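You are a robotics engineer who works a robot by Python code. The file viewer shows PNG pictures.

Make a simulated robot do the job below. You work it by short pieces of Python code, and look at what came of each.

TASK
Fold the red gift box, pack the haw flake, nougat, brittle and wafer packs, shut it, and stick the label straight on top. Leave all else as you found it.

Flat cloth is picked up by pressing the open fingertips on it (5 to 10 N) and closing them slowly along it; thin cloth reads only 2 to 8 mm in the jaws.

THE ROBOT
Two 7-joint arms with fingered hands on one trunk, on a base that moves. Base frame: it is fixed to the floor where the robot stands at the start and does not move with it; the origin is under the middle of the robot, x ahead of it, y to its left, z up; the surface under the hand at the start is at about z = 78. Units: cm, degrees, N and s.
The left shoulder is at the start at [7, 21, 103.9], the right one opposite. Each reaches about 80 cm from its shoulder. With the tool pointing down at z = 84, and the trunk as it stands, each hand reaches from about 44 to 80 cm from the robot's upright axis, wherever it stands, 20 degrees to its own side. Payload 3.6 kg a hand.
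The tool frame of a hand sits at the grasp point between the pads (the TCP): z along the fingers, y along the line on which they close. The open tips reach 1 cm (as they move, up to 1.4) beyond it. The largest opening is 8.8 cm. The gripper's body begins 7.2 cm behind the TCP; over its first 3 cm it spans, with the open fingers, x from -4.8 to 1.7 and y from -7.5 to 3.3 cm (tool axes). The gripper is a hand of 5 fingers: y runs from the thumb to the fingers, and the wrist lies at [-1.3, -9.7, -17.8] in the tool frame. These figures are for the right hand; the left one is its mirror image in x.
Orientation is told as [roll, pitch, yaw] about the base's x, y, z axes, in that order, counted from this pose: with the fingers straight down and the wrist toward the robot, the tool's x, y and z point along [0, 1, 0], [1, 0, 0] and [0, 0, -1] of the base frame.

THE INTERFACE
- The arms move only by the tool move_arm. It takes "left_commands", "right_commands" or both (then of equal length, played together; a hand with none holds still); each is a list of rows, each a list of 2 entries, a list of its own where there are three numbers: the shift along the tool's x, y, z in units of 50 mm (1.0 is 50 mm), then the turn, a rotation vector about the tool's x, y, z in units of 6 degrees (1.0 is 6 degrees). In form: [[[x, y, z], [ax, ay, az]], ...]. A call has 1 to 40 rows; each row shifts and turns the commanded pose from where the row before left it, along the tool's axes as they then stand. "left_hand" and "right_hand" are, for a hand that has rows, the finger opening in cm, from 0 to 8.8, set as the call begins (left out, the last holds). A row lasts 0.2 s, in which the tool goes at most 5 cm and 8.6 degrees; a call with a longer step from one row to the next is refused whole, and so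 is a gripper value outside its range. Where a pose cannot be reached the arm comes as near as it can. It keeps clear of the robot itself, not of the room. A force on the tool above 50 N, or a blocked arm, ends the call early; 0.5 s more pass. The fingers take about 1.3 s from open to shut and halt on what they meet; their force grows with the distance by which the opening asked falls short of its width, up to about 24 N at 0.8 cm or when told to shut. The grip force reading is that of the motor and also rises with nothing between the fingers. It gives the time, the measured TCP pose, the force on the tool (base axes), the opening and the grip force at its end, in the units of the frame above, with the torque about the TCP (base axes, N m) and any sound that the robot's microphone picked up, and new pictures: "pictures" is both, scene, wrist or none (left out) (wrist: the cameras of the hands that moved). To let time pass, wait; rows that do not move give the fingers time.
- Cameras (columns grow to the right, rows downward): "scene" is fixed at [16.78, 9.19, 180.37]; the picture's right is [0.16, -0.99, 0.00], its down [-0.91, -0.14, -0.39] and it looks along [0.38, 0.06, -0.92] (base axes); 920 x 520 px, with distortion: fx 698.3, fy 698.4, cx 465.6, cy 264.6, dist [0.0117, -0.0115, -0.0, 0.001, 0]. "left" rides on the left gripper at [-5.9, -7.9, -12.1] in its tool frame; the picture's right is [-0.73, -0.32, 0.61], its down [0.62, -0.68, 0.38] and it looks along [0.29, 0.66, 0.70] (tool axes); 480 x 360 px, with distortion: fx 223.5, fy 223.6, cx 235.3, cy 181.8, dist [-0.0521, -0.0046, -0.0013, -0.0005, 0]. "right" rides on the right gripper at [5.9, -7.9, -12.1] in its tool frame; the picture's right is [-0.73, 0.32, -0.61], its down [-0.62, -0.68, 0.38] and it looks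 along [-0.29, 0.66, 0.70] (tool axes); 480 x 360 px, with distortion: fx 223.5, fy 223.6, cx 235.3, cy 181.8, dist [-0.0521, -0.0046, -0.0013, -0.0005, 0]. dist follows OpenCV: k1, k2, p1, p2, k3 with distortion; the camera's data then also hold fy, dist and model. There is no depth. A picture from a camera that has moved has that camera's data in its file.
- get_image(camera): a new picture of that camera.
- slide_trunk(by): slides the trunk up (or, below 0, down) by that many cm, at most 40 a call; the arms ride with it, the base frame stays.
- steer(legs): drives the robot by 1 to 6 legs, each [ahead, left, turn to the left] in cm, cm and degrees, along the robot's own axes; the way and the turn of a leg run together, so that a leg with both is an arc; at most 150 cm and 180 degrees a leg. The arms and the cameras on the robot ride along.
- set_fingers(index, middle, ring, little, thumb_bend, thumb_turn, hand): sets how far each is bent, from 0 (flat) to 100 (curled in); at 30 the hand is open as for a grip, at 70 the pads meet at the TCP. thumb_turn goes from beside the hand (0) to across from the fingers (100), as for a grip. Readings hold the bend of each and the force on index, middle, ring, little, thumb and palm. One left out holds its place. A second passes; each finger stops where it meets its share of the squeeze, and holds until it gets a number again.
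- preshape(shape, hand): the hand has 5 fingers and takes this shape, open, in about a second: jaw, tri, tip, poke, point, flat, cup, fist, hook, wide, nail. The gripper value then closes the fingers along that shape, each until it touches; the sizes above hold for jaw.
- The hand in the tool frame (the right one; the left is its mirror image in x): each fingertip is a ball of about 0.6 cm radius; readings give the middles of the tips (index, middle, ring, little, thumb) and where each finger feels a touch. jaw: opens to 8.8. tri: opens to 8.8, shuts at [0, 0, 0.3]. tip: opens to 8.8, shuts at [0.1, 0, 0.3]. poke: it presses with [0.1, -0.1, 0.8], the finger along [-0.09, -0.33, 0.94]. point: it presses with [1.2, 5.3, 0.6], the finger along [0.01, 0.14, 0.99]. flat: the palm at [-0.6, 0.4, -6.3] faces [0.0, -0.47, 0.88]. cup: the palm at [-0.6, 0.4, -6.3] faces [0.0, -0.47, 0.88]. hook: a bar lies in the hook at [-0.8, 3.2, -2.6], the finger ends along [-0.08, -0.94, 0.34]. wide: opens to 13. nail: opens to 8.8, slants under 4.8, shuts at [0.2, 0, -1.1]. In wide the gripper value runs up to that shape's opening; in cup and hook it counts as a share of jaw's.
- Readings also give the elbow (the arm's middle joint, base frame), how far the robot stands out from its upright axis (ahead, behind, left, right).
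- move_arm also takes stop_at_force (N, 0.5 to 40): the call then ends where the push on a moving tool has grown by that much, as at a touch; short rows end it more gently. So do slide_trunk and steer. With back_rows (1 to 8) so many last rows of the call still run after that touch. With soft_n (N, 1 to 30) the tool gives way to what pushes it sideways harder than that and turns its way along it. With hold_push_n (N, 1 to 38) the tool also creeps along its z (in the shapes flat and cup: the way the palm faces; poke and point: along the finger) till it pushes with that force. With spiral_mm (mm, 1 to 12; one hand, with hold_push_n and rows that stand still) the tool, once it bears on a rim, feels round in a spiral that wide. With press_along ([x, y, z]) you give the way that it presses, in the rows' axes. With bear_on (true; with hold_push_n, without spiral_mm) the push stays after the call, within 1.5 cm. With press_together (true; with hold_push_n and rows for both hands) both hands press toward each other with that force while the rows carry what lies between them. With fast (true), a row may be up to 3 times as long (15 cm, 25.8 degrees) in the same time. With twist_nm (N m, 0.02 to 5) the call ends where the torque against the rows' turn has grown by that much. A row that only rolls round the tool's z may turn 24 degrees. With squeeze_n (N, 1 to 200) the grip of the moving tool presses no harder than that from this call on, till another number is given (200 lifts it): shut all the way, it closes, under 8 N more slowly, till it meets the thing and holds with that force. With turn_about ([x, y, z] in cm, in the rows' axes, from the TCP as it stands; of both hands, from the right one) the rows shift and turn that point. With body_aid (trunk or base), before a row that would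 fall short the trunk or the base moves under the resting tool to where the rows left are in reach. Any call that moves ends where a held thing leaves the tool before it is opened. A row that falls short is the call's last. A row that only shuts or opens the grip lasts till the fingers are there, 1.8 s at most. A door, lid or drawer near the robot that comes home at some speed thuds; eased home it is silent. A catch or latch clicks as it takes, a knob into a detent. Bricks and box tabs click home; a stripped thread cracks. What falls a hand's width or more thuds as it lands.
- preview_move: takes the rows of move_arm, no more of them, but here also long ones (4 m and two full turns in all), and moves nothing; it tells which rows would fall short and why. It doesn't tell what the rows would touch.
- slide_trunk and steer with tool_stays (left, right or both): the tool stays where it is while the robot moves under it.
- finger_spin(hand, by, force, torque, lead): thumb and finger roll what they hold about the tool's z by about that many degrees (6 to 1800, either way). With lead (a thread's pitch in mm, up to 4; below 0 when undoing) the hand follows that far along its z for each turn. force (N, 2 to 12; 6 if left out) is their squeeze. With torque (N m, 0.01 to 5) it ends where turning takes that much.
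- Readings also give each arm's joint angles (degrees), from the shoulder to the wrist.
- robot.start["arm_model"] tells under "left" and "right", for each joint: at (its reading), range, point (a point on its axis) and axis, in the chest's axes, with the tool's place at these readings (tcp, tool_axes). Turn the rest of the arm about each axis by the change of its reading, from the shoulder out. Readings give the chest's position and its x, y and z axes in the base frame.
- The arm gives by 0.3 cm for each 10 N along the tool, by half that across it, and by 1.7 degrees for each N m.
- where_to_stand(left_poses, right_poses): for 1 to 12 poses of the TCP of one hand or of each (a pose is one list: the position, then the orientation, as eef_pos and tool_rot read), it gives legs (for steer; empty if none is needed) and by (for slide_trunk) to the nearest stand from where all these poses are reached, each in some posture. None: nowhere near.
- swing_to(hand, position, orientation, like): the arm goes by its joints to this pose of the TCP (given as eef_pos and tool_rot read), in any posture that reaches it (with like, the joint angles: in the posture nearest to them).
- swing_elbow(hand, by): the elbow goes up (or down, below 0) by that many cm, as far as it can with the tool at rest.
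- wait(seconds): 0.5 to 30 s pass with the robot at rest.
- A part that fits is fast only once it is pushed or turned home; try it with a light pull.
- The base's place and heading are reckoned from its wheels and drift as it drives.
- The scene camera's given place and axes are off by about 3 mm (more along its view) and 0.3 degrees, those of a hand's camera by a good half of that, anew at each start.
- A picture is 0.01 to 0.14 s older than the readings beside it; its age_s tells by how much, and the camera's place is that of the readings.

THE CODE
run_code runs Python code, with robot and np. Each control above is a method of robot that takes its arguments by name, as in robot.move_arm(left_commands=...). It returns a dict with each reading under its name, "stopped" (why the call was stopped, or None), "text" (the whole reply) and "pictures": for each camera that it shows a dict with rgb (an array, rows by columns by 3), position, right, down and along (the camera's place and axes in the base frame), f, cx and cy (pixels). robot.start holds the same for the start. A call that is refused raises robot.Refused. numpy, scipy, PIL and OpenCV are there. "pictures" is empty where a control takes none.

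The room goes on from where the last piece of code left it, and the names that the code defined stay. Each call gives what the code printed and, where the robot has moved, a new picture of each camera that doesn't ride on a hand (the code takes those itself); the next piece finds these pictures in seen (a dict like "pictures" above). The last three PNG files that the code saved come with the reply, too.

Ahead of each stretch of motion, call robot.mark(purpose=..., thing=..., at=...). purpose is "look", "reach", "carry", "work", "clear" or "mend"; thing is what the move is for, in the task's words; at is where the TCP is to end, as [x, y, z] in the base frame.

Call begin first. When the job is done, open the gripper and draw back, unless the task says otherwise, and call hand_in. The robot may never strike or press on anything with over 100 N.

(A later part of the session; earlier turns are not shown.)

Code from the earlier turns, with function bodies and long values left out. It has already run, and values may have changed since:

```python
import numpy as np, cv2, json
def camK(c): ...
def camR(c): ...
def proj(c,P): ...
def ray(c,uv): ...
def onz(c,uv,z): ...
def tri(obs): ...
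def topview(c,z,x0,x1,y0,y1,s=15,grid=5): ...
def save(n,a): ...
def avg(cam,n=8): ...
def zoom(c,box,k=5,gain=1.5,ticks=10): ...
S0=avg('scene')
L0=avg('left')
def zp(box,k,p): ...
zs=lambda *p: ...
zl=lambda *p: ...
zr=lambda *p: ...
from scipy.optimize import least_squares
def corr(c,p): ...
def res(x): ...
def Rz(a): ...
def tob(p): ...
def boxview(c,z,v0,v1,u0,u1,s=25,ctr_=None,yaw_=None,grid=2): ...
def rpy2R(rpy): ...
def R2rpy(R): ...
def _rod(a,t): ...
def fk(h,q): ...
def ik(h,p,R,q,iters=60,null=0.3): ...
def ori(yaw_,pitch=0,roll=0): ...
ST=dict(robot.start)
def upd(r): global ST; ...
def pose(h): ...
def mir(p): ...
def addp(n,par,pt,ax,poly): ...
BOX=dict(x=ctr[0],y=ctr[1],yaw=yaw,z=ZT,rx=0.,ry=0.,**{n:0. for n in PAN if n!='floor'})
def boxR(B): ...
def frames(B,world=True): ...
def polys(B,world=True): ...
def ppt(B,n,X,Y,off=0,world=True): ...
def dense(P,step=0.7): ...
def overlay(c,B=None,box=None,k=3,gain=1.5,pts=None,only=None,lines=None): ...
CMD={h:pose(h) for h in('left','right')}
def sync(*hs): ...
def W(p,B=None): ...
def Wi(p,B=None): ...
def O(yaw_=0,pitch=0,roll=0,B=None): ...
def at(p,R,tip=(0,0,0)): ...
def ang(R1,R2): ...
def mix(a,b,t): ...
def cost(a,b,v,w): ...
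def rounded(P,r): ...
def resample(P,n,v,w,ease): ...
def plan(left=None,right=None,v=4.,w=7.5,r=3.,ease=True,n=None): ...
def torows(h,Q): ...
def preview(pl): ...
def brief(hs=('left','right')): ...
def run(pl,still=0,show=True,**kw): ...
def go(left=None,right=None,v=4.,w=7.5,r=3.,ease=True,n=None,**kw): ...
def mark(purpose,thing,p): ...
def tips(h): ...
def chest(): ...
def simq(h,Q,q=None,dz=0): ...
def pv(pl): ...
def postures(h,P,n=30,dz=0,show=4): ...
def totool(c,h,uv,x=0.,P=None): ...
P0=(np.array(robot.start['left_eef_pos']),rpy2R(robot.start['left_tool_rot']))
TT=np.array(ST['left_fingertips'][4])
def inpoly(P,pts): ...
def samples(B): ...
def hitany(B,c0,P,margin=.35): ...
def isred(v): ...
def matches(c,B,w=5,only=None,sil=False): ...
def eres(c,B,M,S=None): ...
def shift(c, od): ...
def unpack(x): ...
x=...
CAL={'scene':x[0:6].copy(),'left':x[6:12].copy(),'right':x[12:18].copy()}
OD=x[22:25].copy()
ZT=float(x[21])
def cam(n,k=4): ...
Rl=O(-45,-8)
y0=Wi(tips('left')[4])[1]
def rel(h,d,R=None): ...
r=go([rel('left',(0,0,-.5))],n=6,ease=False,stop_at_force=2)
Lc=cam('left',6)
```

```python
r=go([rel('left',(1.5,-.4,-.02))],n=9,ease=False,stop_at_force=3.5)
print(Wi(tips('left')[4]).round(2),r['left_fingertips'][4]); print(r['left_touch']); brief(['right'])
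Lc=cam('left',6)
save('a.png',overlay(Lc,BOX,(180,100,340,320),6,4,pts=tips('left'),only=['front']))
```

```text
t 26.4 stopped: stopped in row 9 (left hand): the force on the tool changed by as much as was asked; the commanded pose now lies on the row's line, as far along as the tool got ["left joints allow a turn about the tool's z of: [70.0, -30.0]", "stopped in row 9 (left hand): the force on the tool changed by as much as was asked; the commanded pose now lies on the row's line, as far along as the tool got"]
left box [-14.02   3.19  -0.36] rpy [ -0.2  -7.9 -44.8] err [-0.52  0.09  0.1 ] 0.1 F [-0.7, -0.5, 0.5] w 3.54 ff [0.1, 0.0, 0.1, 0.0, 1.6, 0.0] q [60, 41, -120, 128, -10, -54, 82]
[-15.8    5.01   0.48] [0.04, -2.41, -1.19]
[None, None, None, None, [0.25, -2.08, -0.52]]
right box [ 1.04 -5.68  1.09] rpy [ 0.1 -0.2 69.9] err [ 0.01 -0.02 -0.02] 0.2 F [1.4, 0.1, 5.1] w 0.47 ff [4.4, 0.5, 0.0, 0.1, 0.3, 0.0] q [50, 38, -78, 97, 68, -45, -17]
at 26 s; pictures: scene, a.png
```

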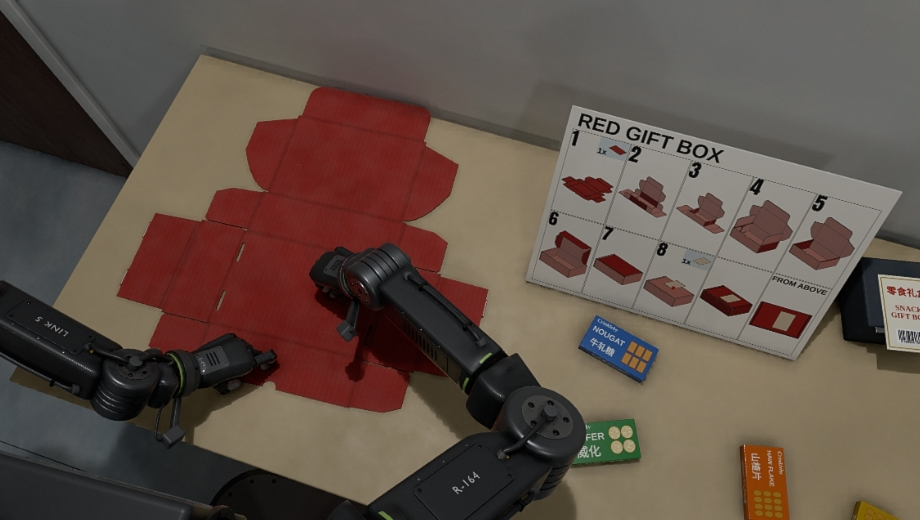

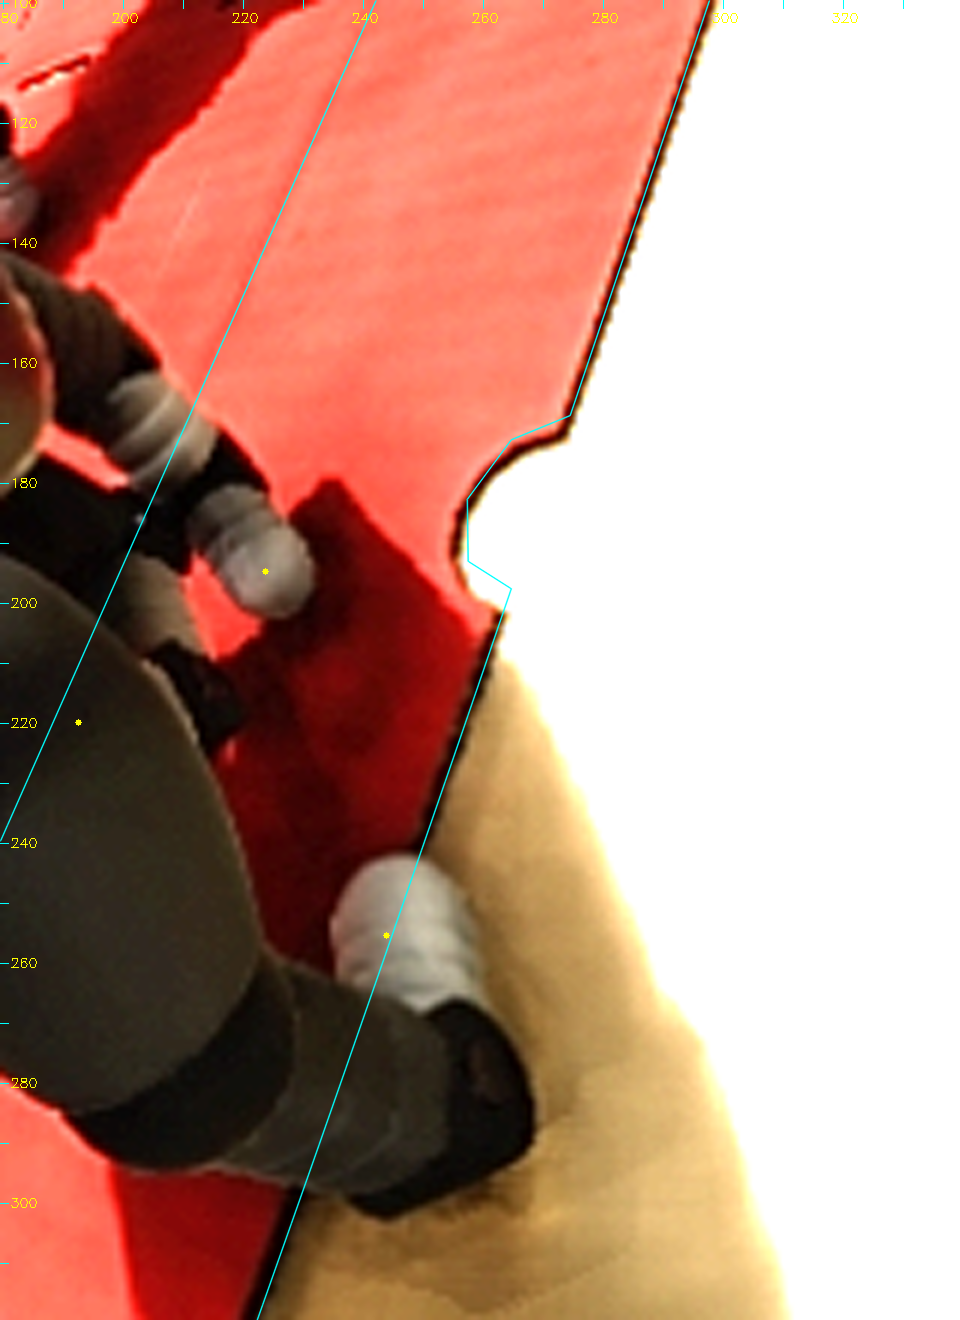

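```python
def fitbox(cs,keys,B=None,ws=(6,3,2),only=None,prior=None,sil=False,show=True):
    B=dict(B or BOX); x0=np.array([B[k] for k in keys],float); x=x0.copy()
    sg=np.array([(prior or {}).get(k,3 if k in('x','y') else 5 if k=='yaw' else 30) for k in keys])
    for w in ws:
        Bx={**B,**dict(zip(keys,x))}; Ms=[matches(c,Bx,w,only,sil) for c in cs]
        def f(x):
            Bx={**B,**dict(zip(keys,x))}; S=samples(Bx); r=np.concatenate([eres(c,Bx,M,S) for c,M in zip(cs,Ms)])/.7
            return np.r_[np.sign(r)*np.sqrt(2*np.log1p(r*r/2)),(x-x0)/sg]
        x=least_squares(f,x,max_nfev=12).x
    Bx={**B,**dict(zip(keys,x))}
    if show: print({k:round(float(v),2) for k,v in zip(keys,x)},[(len(M[0]),round(float(np.median(np.abs(eres(c,Bx,M)))),2) if len(M[0]) else 0) for c,M in zip(cs,Ms)])
    return Bx
def cams(k=4): return [cam('scene',k),cam('left',k),cam('right',k)]
cs=cams(); BOX.update(fitbox(cs,['x','y','yaw'],sil=True))
print(Wi(tips('left')[4]).round(2))
p0,Rl=CMD['left']
def arcd(th,L=7.4,pre=0.08): return np.array([L*(1-np.cos(np.radians(th)))+pre*np.cos(np.radians(th)),0,L*np.sin(np.radians(th))-pre*np.sin(np.radians(th))])
Q=[(p0+Rz(BOX['yaw'])@arcd(t),Rl) for t in(1.5,4,8,12,16)]
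r=run({'left':Q}); print(r['left_touch'])
cs=cams(); save('a.png',overlay(cs[1],BOX,(140,40,380,340),4,3,pts=tips('left'),only=['front']))
```

```text
{'x': 50.65, 'y': 39.81, 'yaw': -5.11} [(197, 0.28), (94, 0.83), (56, 0.48)]
[-15.97   4.81   0.48]
t 28.0 stopped: None ["left joints allow a turn about the tool's z of: [70.0, -30.0]"]
left box [-13.74   3.09   1.53] rpy [ -0.3  -7.9 -44.4] err [ 0.08  0.08 -0.13] 0.2 F [-0.2, -0.1, -0.4] w 3.55 ff [0.0, 0.0, 0.0, 0.0, 0.0, 0.0] q [63, 42, -120, 131, -6, -55, 81]
Traceback (most recent call last):
  File "code24", line 20, in <module>
    r=run({'left':Q}); print(r['left_touch'])
                             ~^^^^^^^^^^^^^^
KeyError: 'left_touch'
at 28 s; pictures: scene
```

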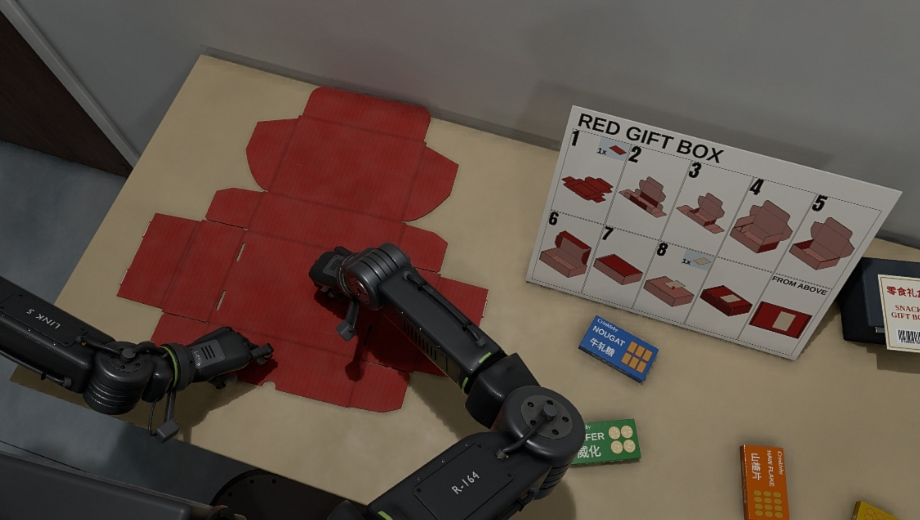

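```python
cs=cams(6); B2=fitbox(cs,['x','y','yaw','front'],sil=True)
save('a.png',overlay(cs[1],B2,(140,40,380,340),4,3,pts=tips('left'),only=['front']))
save('b.png',overlay(cs[0],None,(140,320,300,440),9,3))
save('c.png',overlay(cs[2],None,(0,0,160,120),8,4))
```

```text
{'x': 50.71, 'y': 39.84, 'yaw': -5.13, 'front': -0.28} [(194, 0.23), (90, 1.11), (54, 0.43)]
at 28 s; pictures: a.png, b.png, c.png
```

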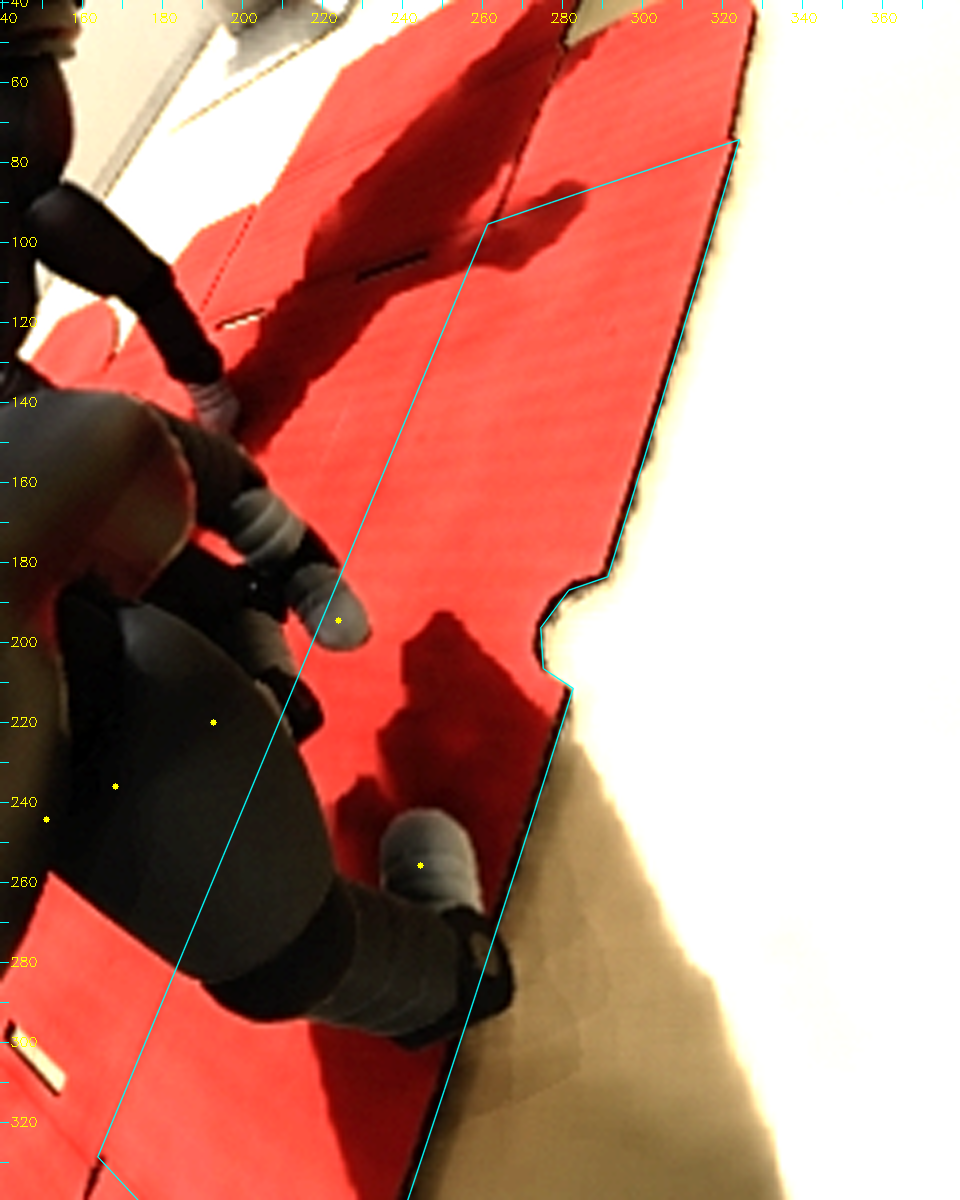

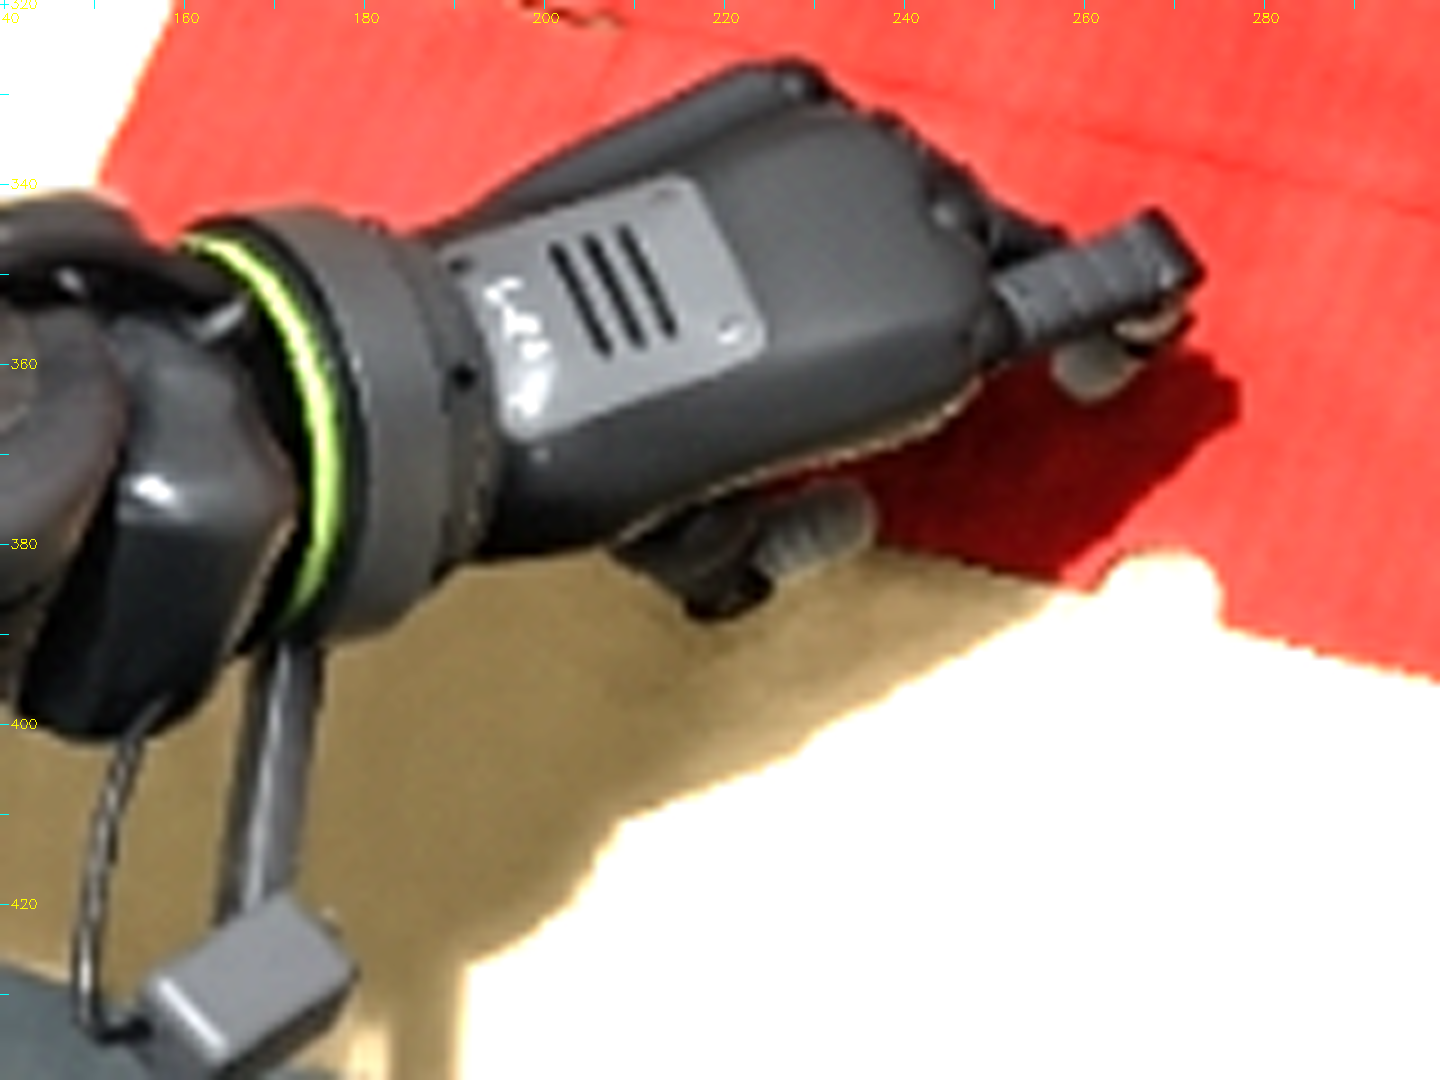

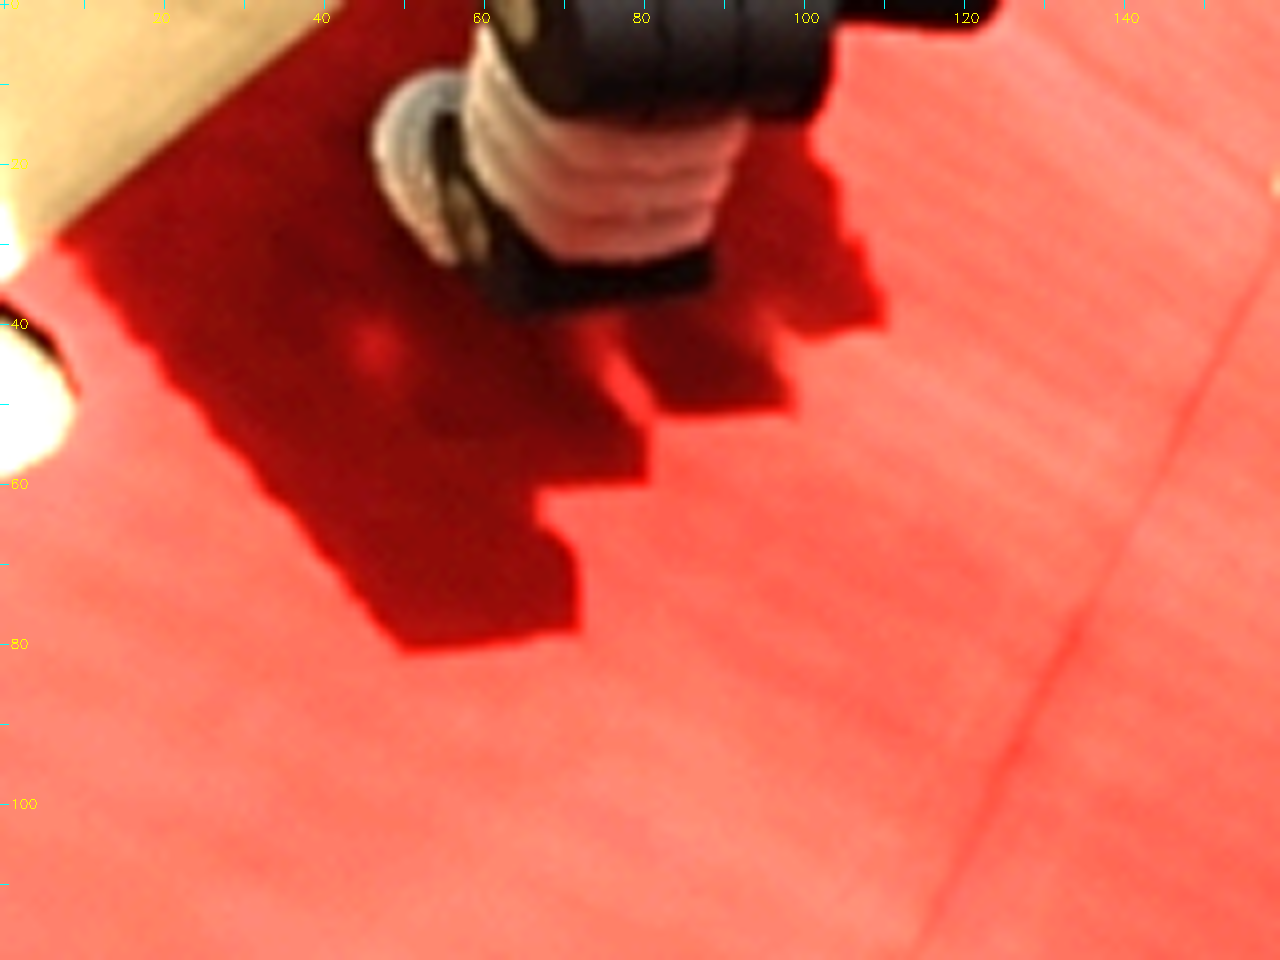

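```python
BOX.update({k:B2[k] for k in('x','y','yaw')})
p,R=pose('left')
for n,a,b in(('IP',(219.5,384),(251,285.5)),('tip',(232.6,377.4),(246.5,253.5)),('itip',(260.8,359.6),(223.5,194))):
    q,e=tri([(cs[0],a),(cs[1],b)]); print(n,(R.T@(q-p)).round(2),np.round(e,2))
save('a.png',zoom(cs[1],(215,230,285,310),14,5))
# jaw pictures from the start
for n,a,b in(('IP',(159.5,423.5),(258,287)),('tip',(162,430.5),(273.5,298.5)),('nail',(161,433.3),(279.5,311.5))):
    q,e=tri([(corr(S0,CAL['scene']),a),(corr(L0,CAL['left']),b)]); print(n,(P0[1].T@(q-P0[0])).round(2),np.round(e,2))
print(totool(corr(L0,CAL['left']),'left',[(258,287),(273.5,298.5),(279.5,311.5),(272.5,312.5),(286.5,309)],0.02,P0).round(2))
print(totool(cs[1],'left',[(251,285.5),(246.5,253.5)],0.04).round(2))
```

```text
IP [-0.09 -4.23 -1.83] [0.07 0.07]
tip [-0.11 -2.34 -1.17] [0. 0.]
itip [-0.14  2.41 -1.17] [0.04 0.04]
IP [-0.61 -4.66 -2.53] [0.14 0.14]
tip [-1.15 -5.43 -2.56] [0.11 0.11]
nail [ 0.29 -5.45  0.53] [0.08 0.08]
[[ 0.02 -4.18 -1.09]
 [ 0.02 -4.79  0.09]
 [ 0.02 -5.5   0.14]
 [ 0.02 -5.52 -0.66]
 [ 0.02 -5.39  1.12]]
[[ 0.04 -4.21 -1.74]
 [ 0.04 -2.2  -0.88]]
at 28 s; pictures: a.png
```

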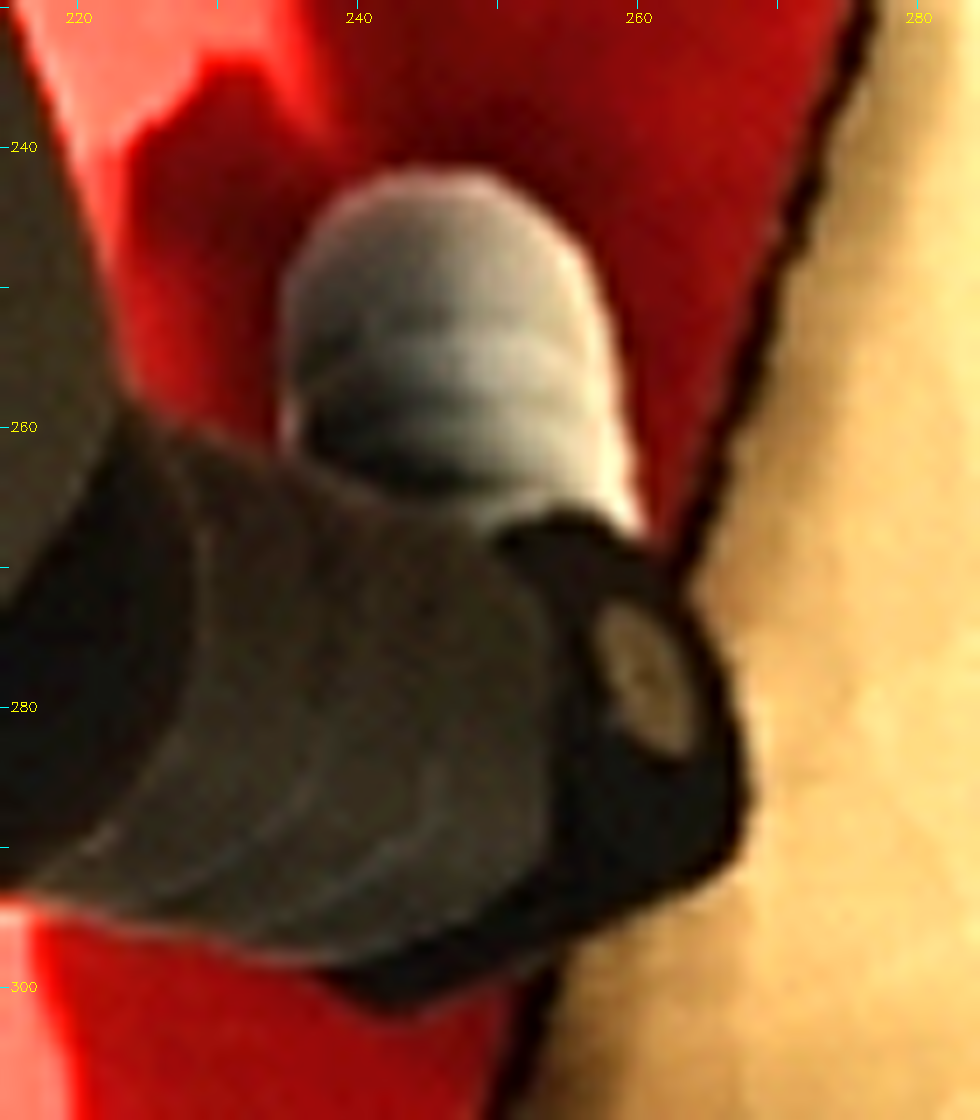

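```python
print('mid DIP',totool(cs[1],'left',[(212,215)],0.9).round(2))
for y,p_ in((-45,3),(-35,3),(-25,3),(-45,6)):
    pl=plan([at((-16.6,1.5+1.5,1.0),O(y,p_),TT)],v=2,w=6); print(y,p_,end=' '); pv(pl); o=simq('left',pl['left']); print(o[-1][0].round(),round(o[-1][2]))
```

```text
mid DIP [[ 0.9   1.07 -1.77]]
-45 3 2 rows; ['every row is in reach']
[ 45.  39. -98. 127.  12. -63.  56.] 17
-35 3 5 rows; ['every row is in reach']
[  50.   36. -105.  127.    8.  -69.   72.] 12
-25 3 6 rows; ['every row is in reach']
[  63.   30. -119.  127.    9.  -74.   95.] 7
-45 6 5 rows; ['every row is in reach']
[  49.   37. -101.  126.   16.  -64.   58.] 17
at 28 s; pictures: scene
```

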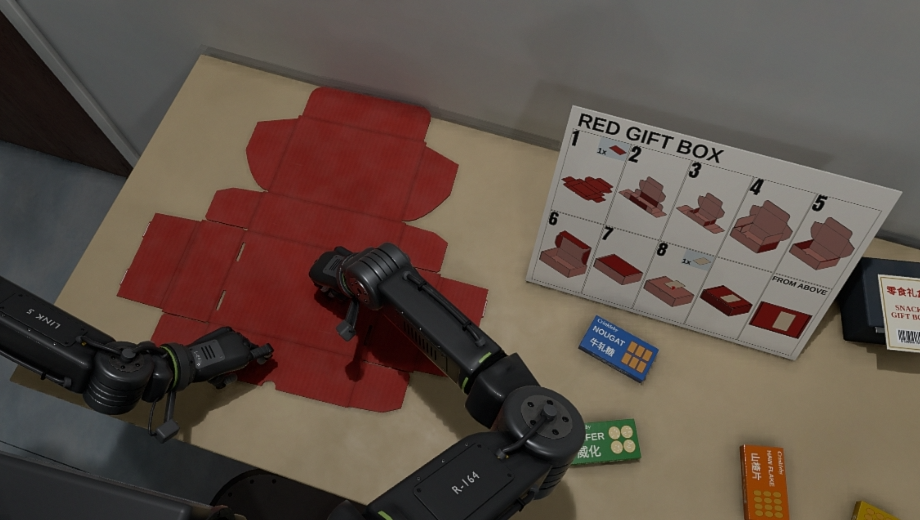

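```python
mark('mend','red gift box',at((-16.6,3,.5),O(-30,3),TT)[0])
r=upd(robot.set_fingers(index=92,hand='left')); print(r['left_fingertips'],r['left_bend'])
sync('right'); r=go(right=[CMD['right']],n=1,still=4,hold_push_n=12,bear_on=True); sync('right')
TT=np.array(ST['left_fingertips'][4]); Rl=O(-30,3)
r=go([at((-16.6,3.5,1.5),O(-38,0),TT),at((-16.6,3,.75),Rl,TT)],v=1,w=5,r=.5); print(Wi(tips('left')[4]).round(2))
r=go([rel('left',(0,0,-.6))],n=7,ease=False,stop_at_force=3); print(Wi(tips('left')[4]).round(2),r.get('left_touch'),r['left_fingertips'])
```

```text
[[-0.35, -0.59, -2.91], [0.76, -0.21, -3.98], [2.06, -0.63, -4.73], [3.04, -0.64, -5.15], [0.04, -2.41, -1.19]] [87.0, 93.0, 95.0, 96.0, 43.0, 100.0]
t 31.0 stopped: None ["right joints allow a turn about the tool's z of: [70.0, -120.0]"]
right box [ 0.92 -5.75  1.09] rpy [ 0.1  0.  70.5] err [ 0.04  0.01 -0.03] 0.1 F [0.2, -1.5, 10.1] w 0.49 ff [1.6, 0.7, 0.0, 0.0, 7.9, 0.0] q [50, 38, -78, 97, 68, -45, -17]
t 32.7 stopped: None ["left joints allow a turn about the tool's z of: [70.0, -10.0]"]
left box [-14.54   1.83  -0.63] rpy [  0.2   3.  -30.3] err [ 0.06  0.03 -0.07] 0.3 F [-0.7, 0.2, 0.5] w 1.18 ff [0.0, 0.1, 0.0, 0.0, 0.0, 0.0] q [59, 32, -115, 127, 8, -71, 86]
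[-16.54   3.04   0.68]
t 34.6 stopped: stopped in row 7 (left hand): the force on the tool changed by as much as was asked; the commanded pose now lies on the row's line, as far along as the tool got ["left joints allow a turn about the tool's z of: [70.0, -10.0]", "stopped in row 7 (left hand): the force on the tool changed by as much as was asked; the commanded pose now lies on the row's line, as far along as the tool got"]
left box [-14.57   1.81  -0.79] rpy [  0.1   2.9 -30.3] err [0.02 0.01 0.37] 0.3 F [-0.6, 0.1, 1.9] w 1.16 ff [0.0, 0.0, 0.0, 0.1, 1.4, 0.0] q [59, 32, -115, 126, 7, -71, 86]
[-16.63   2.99   0.48] [None, None, None, None, [0.36, -1.97, -0.55]] [[-0.42, -1.21, -3.61], [0.76, -0.21, -3.98], [2.06, -0.63, -4.73], [3.04, -0.64, -5.15], [-0.01, -2.44, -1.15]]
at 35 s; pictures: scene
```

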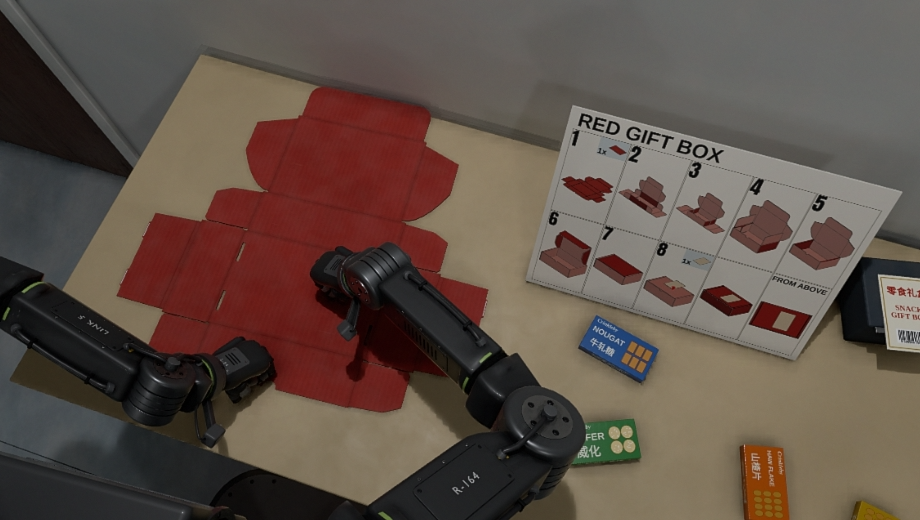

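```python
mark('work','red gift box',rel('left',(.9,0,0))[0])
r=go([rel('left',(.9,-.15,0))],n=6,ease=False,still=1,hold_push_n=3); sync('left'); print(Wi(tips('left')[4]).round(2),r.get('left_touch'),r['left_fingertips'][4]); brief(['right'])
cs=cams(6); B2=fitbox(cs,['x','y','yaw','front'],sil=True)
save('a.png',overlay(cs[1],BOX,(180,140,340,330),6,4,pts=tips('left'),only=['front']))
```

```text
t 36.6 stopped: None ["left joints allow a turn about the tool's z of: [60.0, -10.0]"]
left box [-13.8    1.6   -0.87] rpy [  0.2   3.  -30.2] err [-0.13 -0.04 -0.08] 0.2 F [-1.7, 0.6, 3.5] w 1.21 ff [0.0, 0.0, 0.0, 0.0, 4.1, 0.0] q [60, 32, -115, 125, 9, -70, 86]
[-15.89   2.76   0.42] [None, None, None, None, [0.18, -1.95, -0.61]] [-0.04, -2.45, -1.17]
right box [ 0.83 -5.87  1.04] rpy [ 0.   0.  70.6] err [-0.1  -0.11 -0.05] 0.1 F [0.0, -1.4, 14.0] w 0.32 ff [0.0, 0.0, 0.0, 0.0, 13.7, 0.0] q [50, 38, -77, 97, 68, -45, -18]
{'x': 50.71, 'y': 39.79, 'yaw': -5.09, 'front': 0.61} [(192, 0.19), (59, 0.65), (57, 0.21)]
at 37 s; pictures: scene, a.png
```

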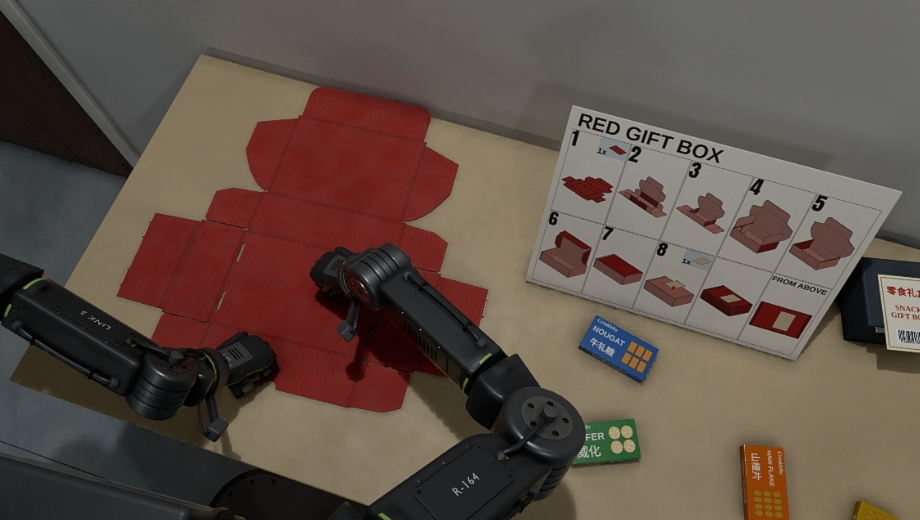

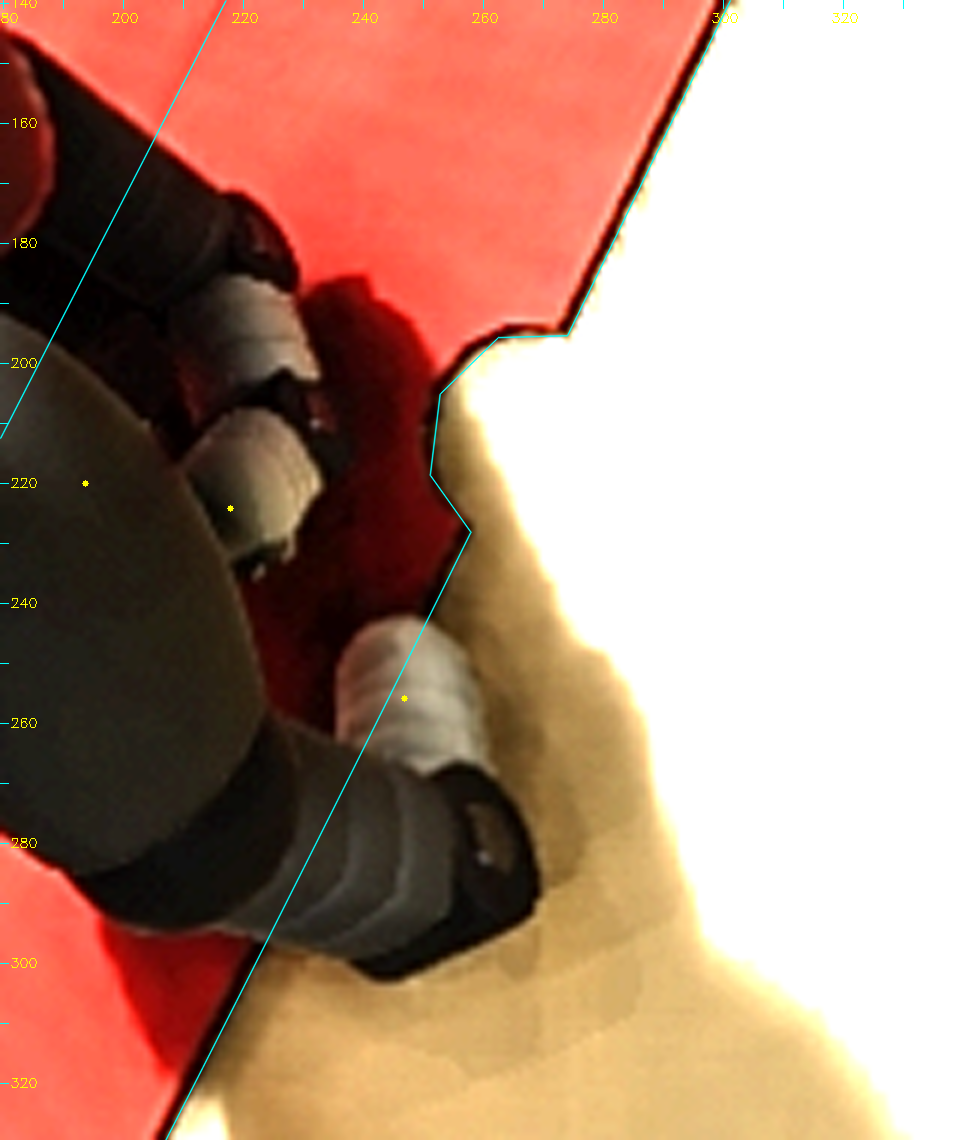

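```python
r=go([rel('left',(.22,0,0))],n=2,ease=False,still=2,hold_push_n=3); print(Wi(tips('left')[4]).round(2),r.get('left_touch'),r['left_fingertips'][4]); brief(['right'])
cs=cams(6); B2=fitbox(cs,['x','y','yaw','front'],sil=True)
save('a.png',overlay(cs[1],BOX,(180,140,340,330),6,4,pts=tips('left'),only=['front']))
```

```text
t 37.7 stopped: None ["left joints allow a turn about the tool's z of: [60.0, -10.0]"]
left box [-13.52   1.62  -0.9 ] rpy [  0.2   3.  -30.2] err [ 0.06  0.01 -0.03] 0.0 F [-3.7, 0.9, 2.1] w 1.25 ff [0.0, 0.0, 0.1, 0.0, 6.1, 0.0] q [60, 32, -114, 125, 9, -70, 85]
[-15.7    2.66   0.36] [None, None, None, None, [0.06, -2.13, -0.66]] [-0.19, -2.47, -1.14]
right box [ 0.82 -5.66  1.03] rpy [ 0.   0.  70.6] err [-0.09  0.1  -0.06] 0.1 F [1.0, -2.1, 12.9] w 0.54 ff [0.8, 0.6, 0.0, 0.0, 11.2, 0.0] q [50, 38, -77, 97, 68, -45, -18]
{'x': 50.71, 'y': 39.8, 'yaw': -5.1, 'front': -0.4} [(192, 0.2), (55, 0.64), (56, 0.21)]
at 38 s; pictures: scene, a.png
```

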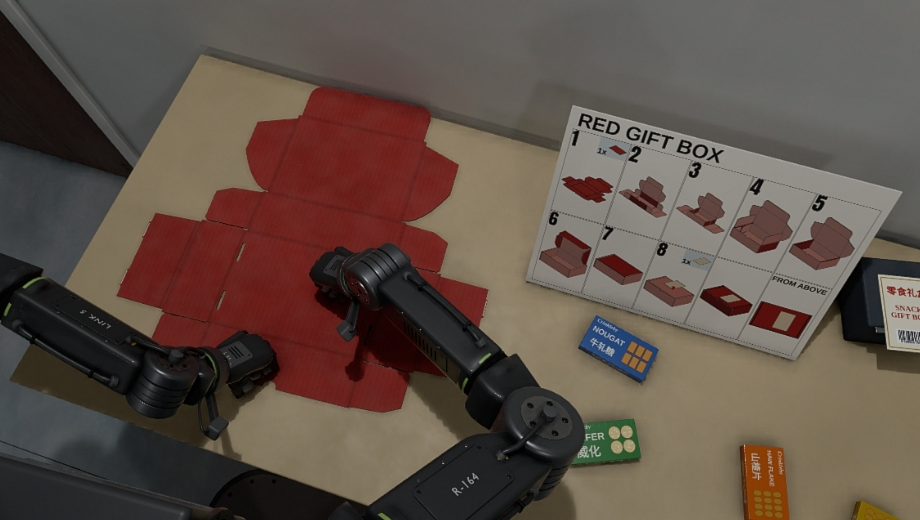

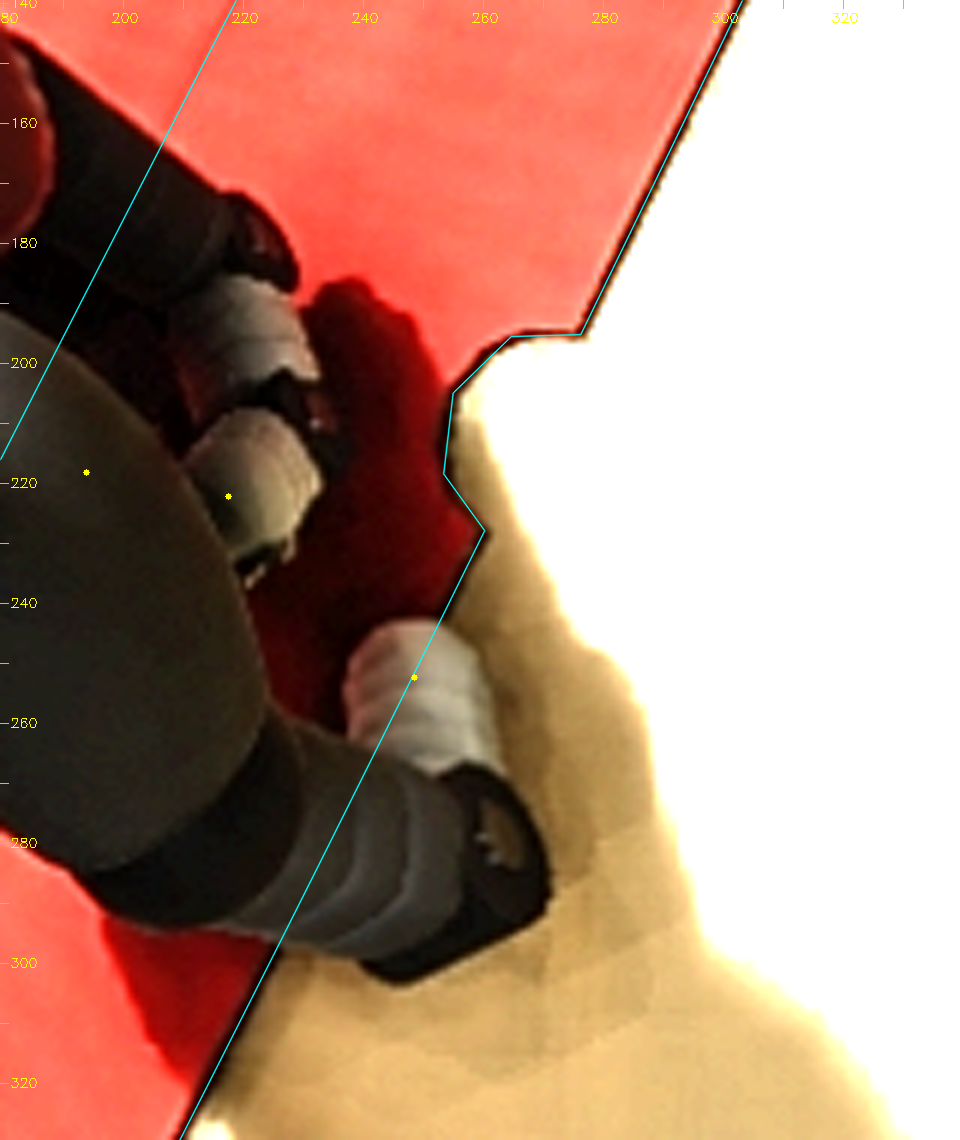

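```python
p0,Rl=CMD['left']
Q=[(p0+Rz(BOX['yaw'])@arcd(t,7.4,.06),Rl) for t in(1,3,6,10,15,20)]
r=run({'left':Q}); print(r.get('left_touch'),r['left_fingertips'][4],Wi(tips('left')[4]).round(2))
cs=cams(6)
save('a.png',overlay(cs[1],{**BOX,'front':20},(120,40,380,340),4,3,pts=tips('left'),only=['front','earFR','floor']))
```

```text
t 39.5 stopped: None ["left joints allow a turn about the tool's z of: [60.0, -10.0]"]
left box [-12.9    1.72   1.45] rpy [ -0.    2.9 -30.2] err [ 0.19  0.09 -0.19] 0.2 F [-2.7, 1.6, -4.0] w 1.46 ff [0.0, 0.0, 0.1, 0.1, 6.1, 0.0] q [62, 33, -113, 128, 12, -71, 84]
[None, None, None, None, [0.17, -2.25, -0.41]] [-0.17, -2.69, -1.02] [-15.26   2.89   2.6 ]
at 40 s; pictures: scene, a.png
```

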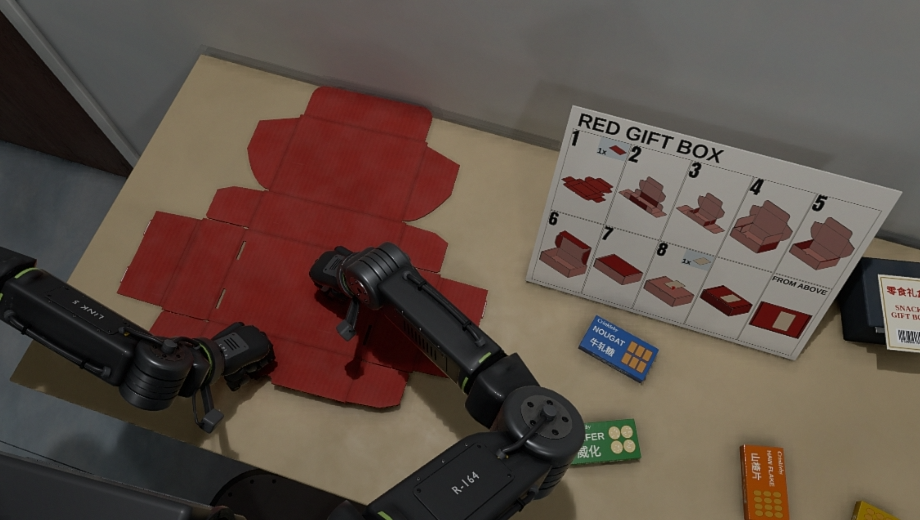

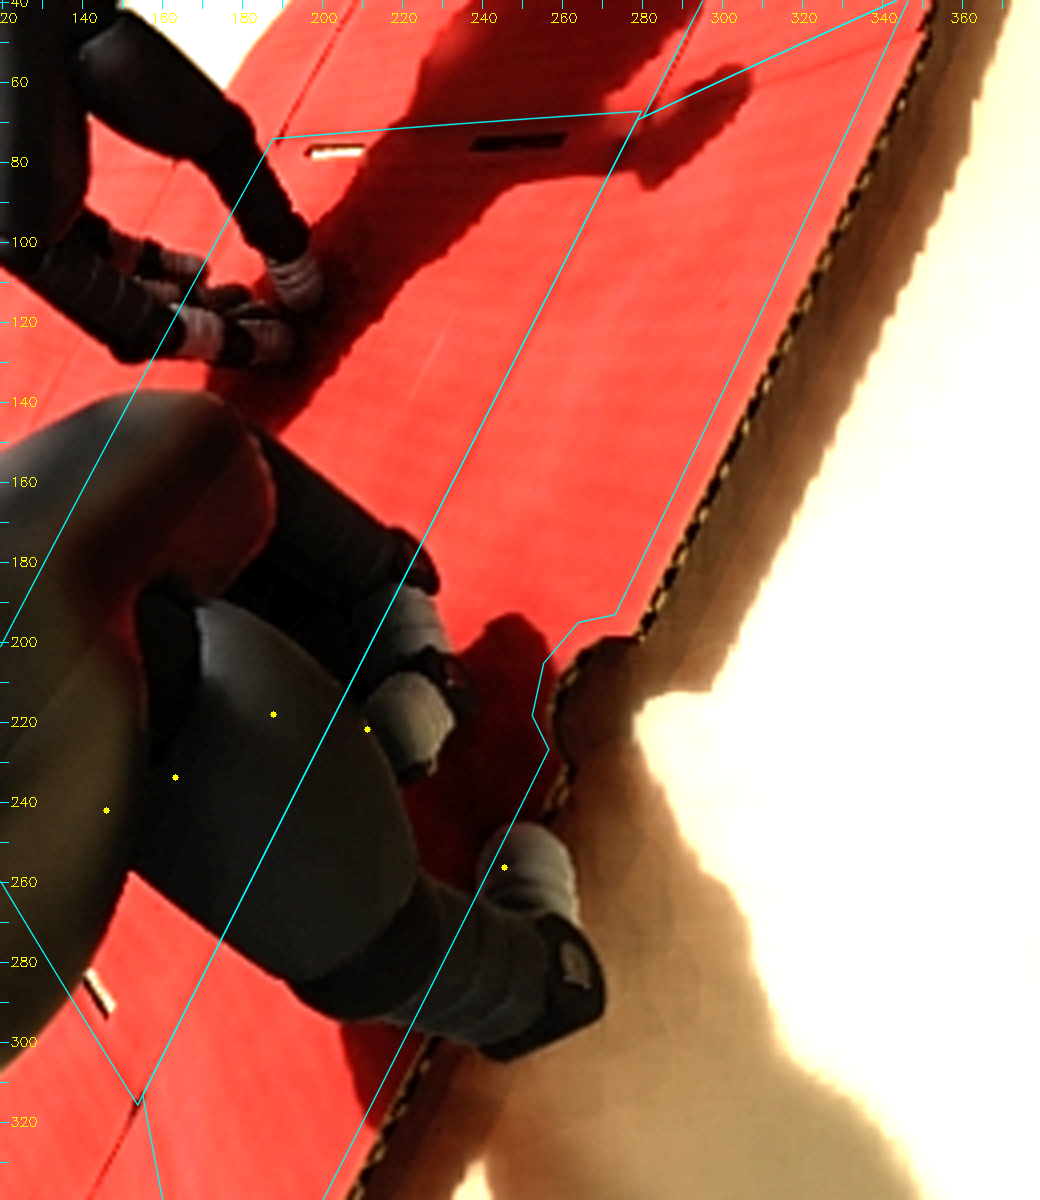

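```python
B2=fitbox(cs,['x','y','yaw','z','rx','ry','front','back','outL','outR'],{**BOX,'front':15},sil=True,prior={'z':.5,'rx':3,'ry':3,'back':3,'outL':3,'outR':3})
brief()
save('a.png',overlay(cs[0],B2,(100,70,500,430),4,1.6))
save('b.png',overlay(cs[2],B2,k=3,gain=2))
```

```text
{'x': 50.91, 'y': 39.89, 'yaw': -5.6, 'z': 78.07, 'rx': 0.23, 'ry': 0.68, 'front': 12.36, 'back': 0.79, 'outL': -0.46, 'outR': -0.18} [(171, 0.28), (25, 0.41), (53, 0.25)]
left box [-12.9    1.72   1.45] rpy [ -0.    2.9 -30.2] err [ 0.19  0.09 -0.19] 0.2 F [-2.7, 1.6, -4.0] w 1.46 ff [0.0, 0.0, 0.1, 0.1, 6.1, 0.0] q [62, 33, -113, 128, 12, -71, 84]
right box [ 0.87 -5.62  1.07] rpy [ 0.   0.  70.7] err [-0.04  0.13 -0.02] 0.2 F [1.0, -1.9, 12.5] w 0.4 ff [1.1, 0.0, 0.0, 0.0, 10.8, 0.0] q [50, 38, -77, 97, 68, -45, -17]
at 40 s; pictures: a.png, b.png
```

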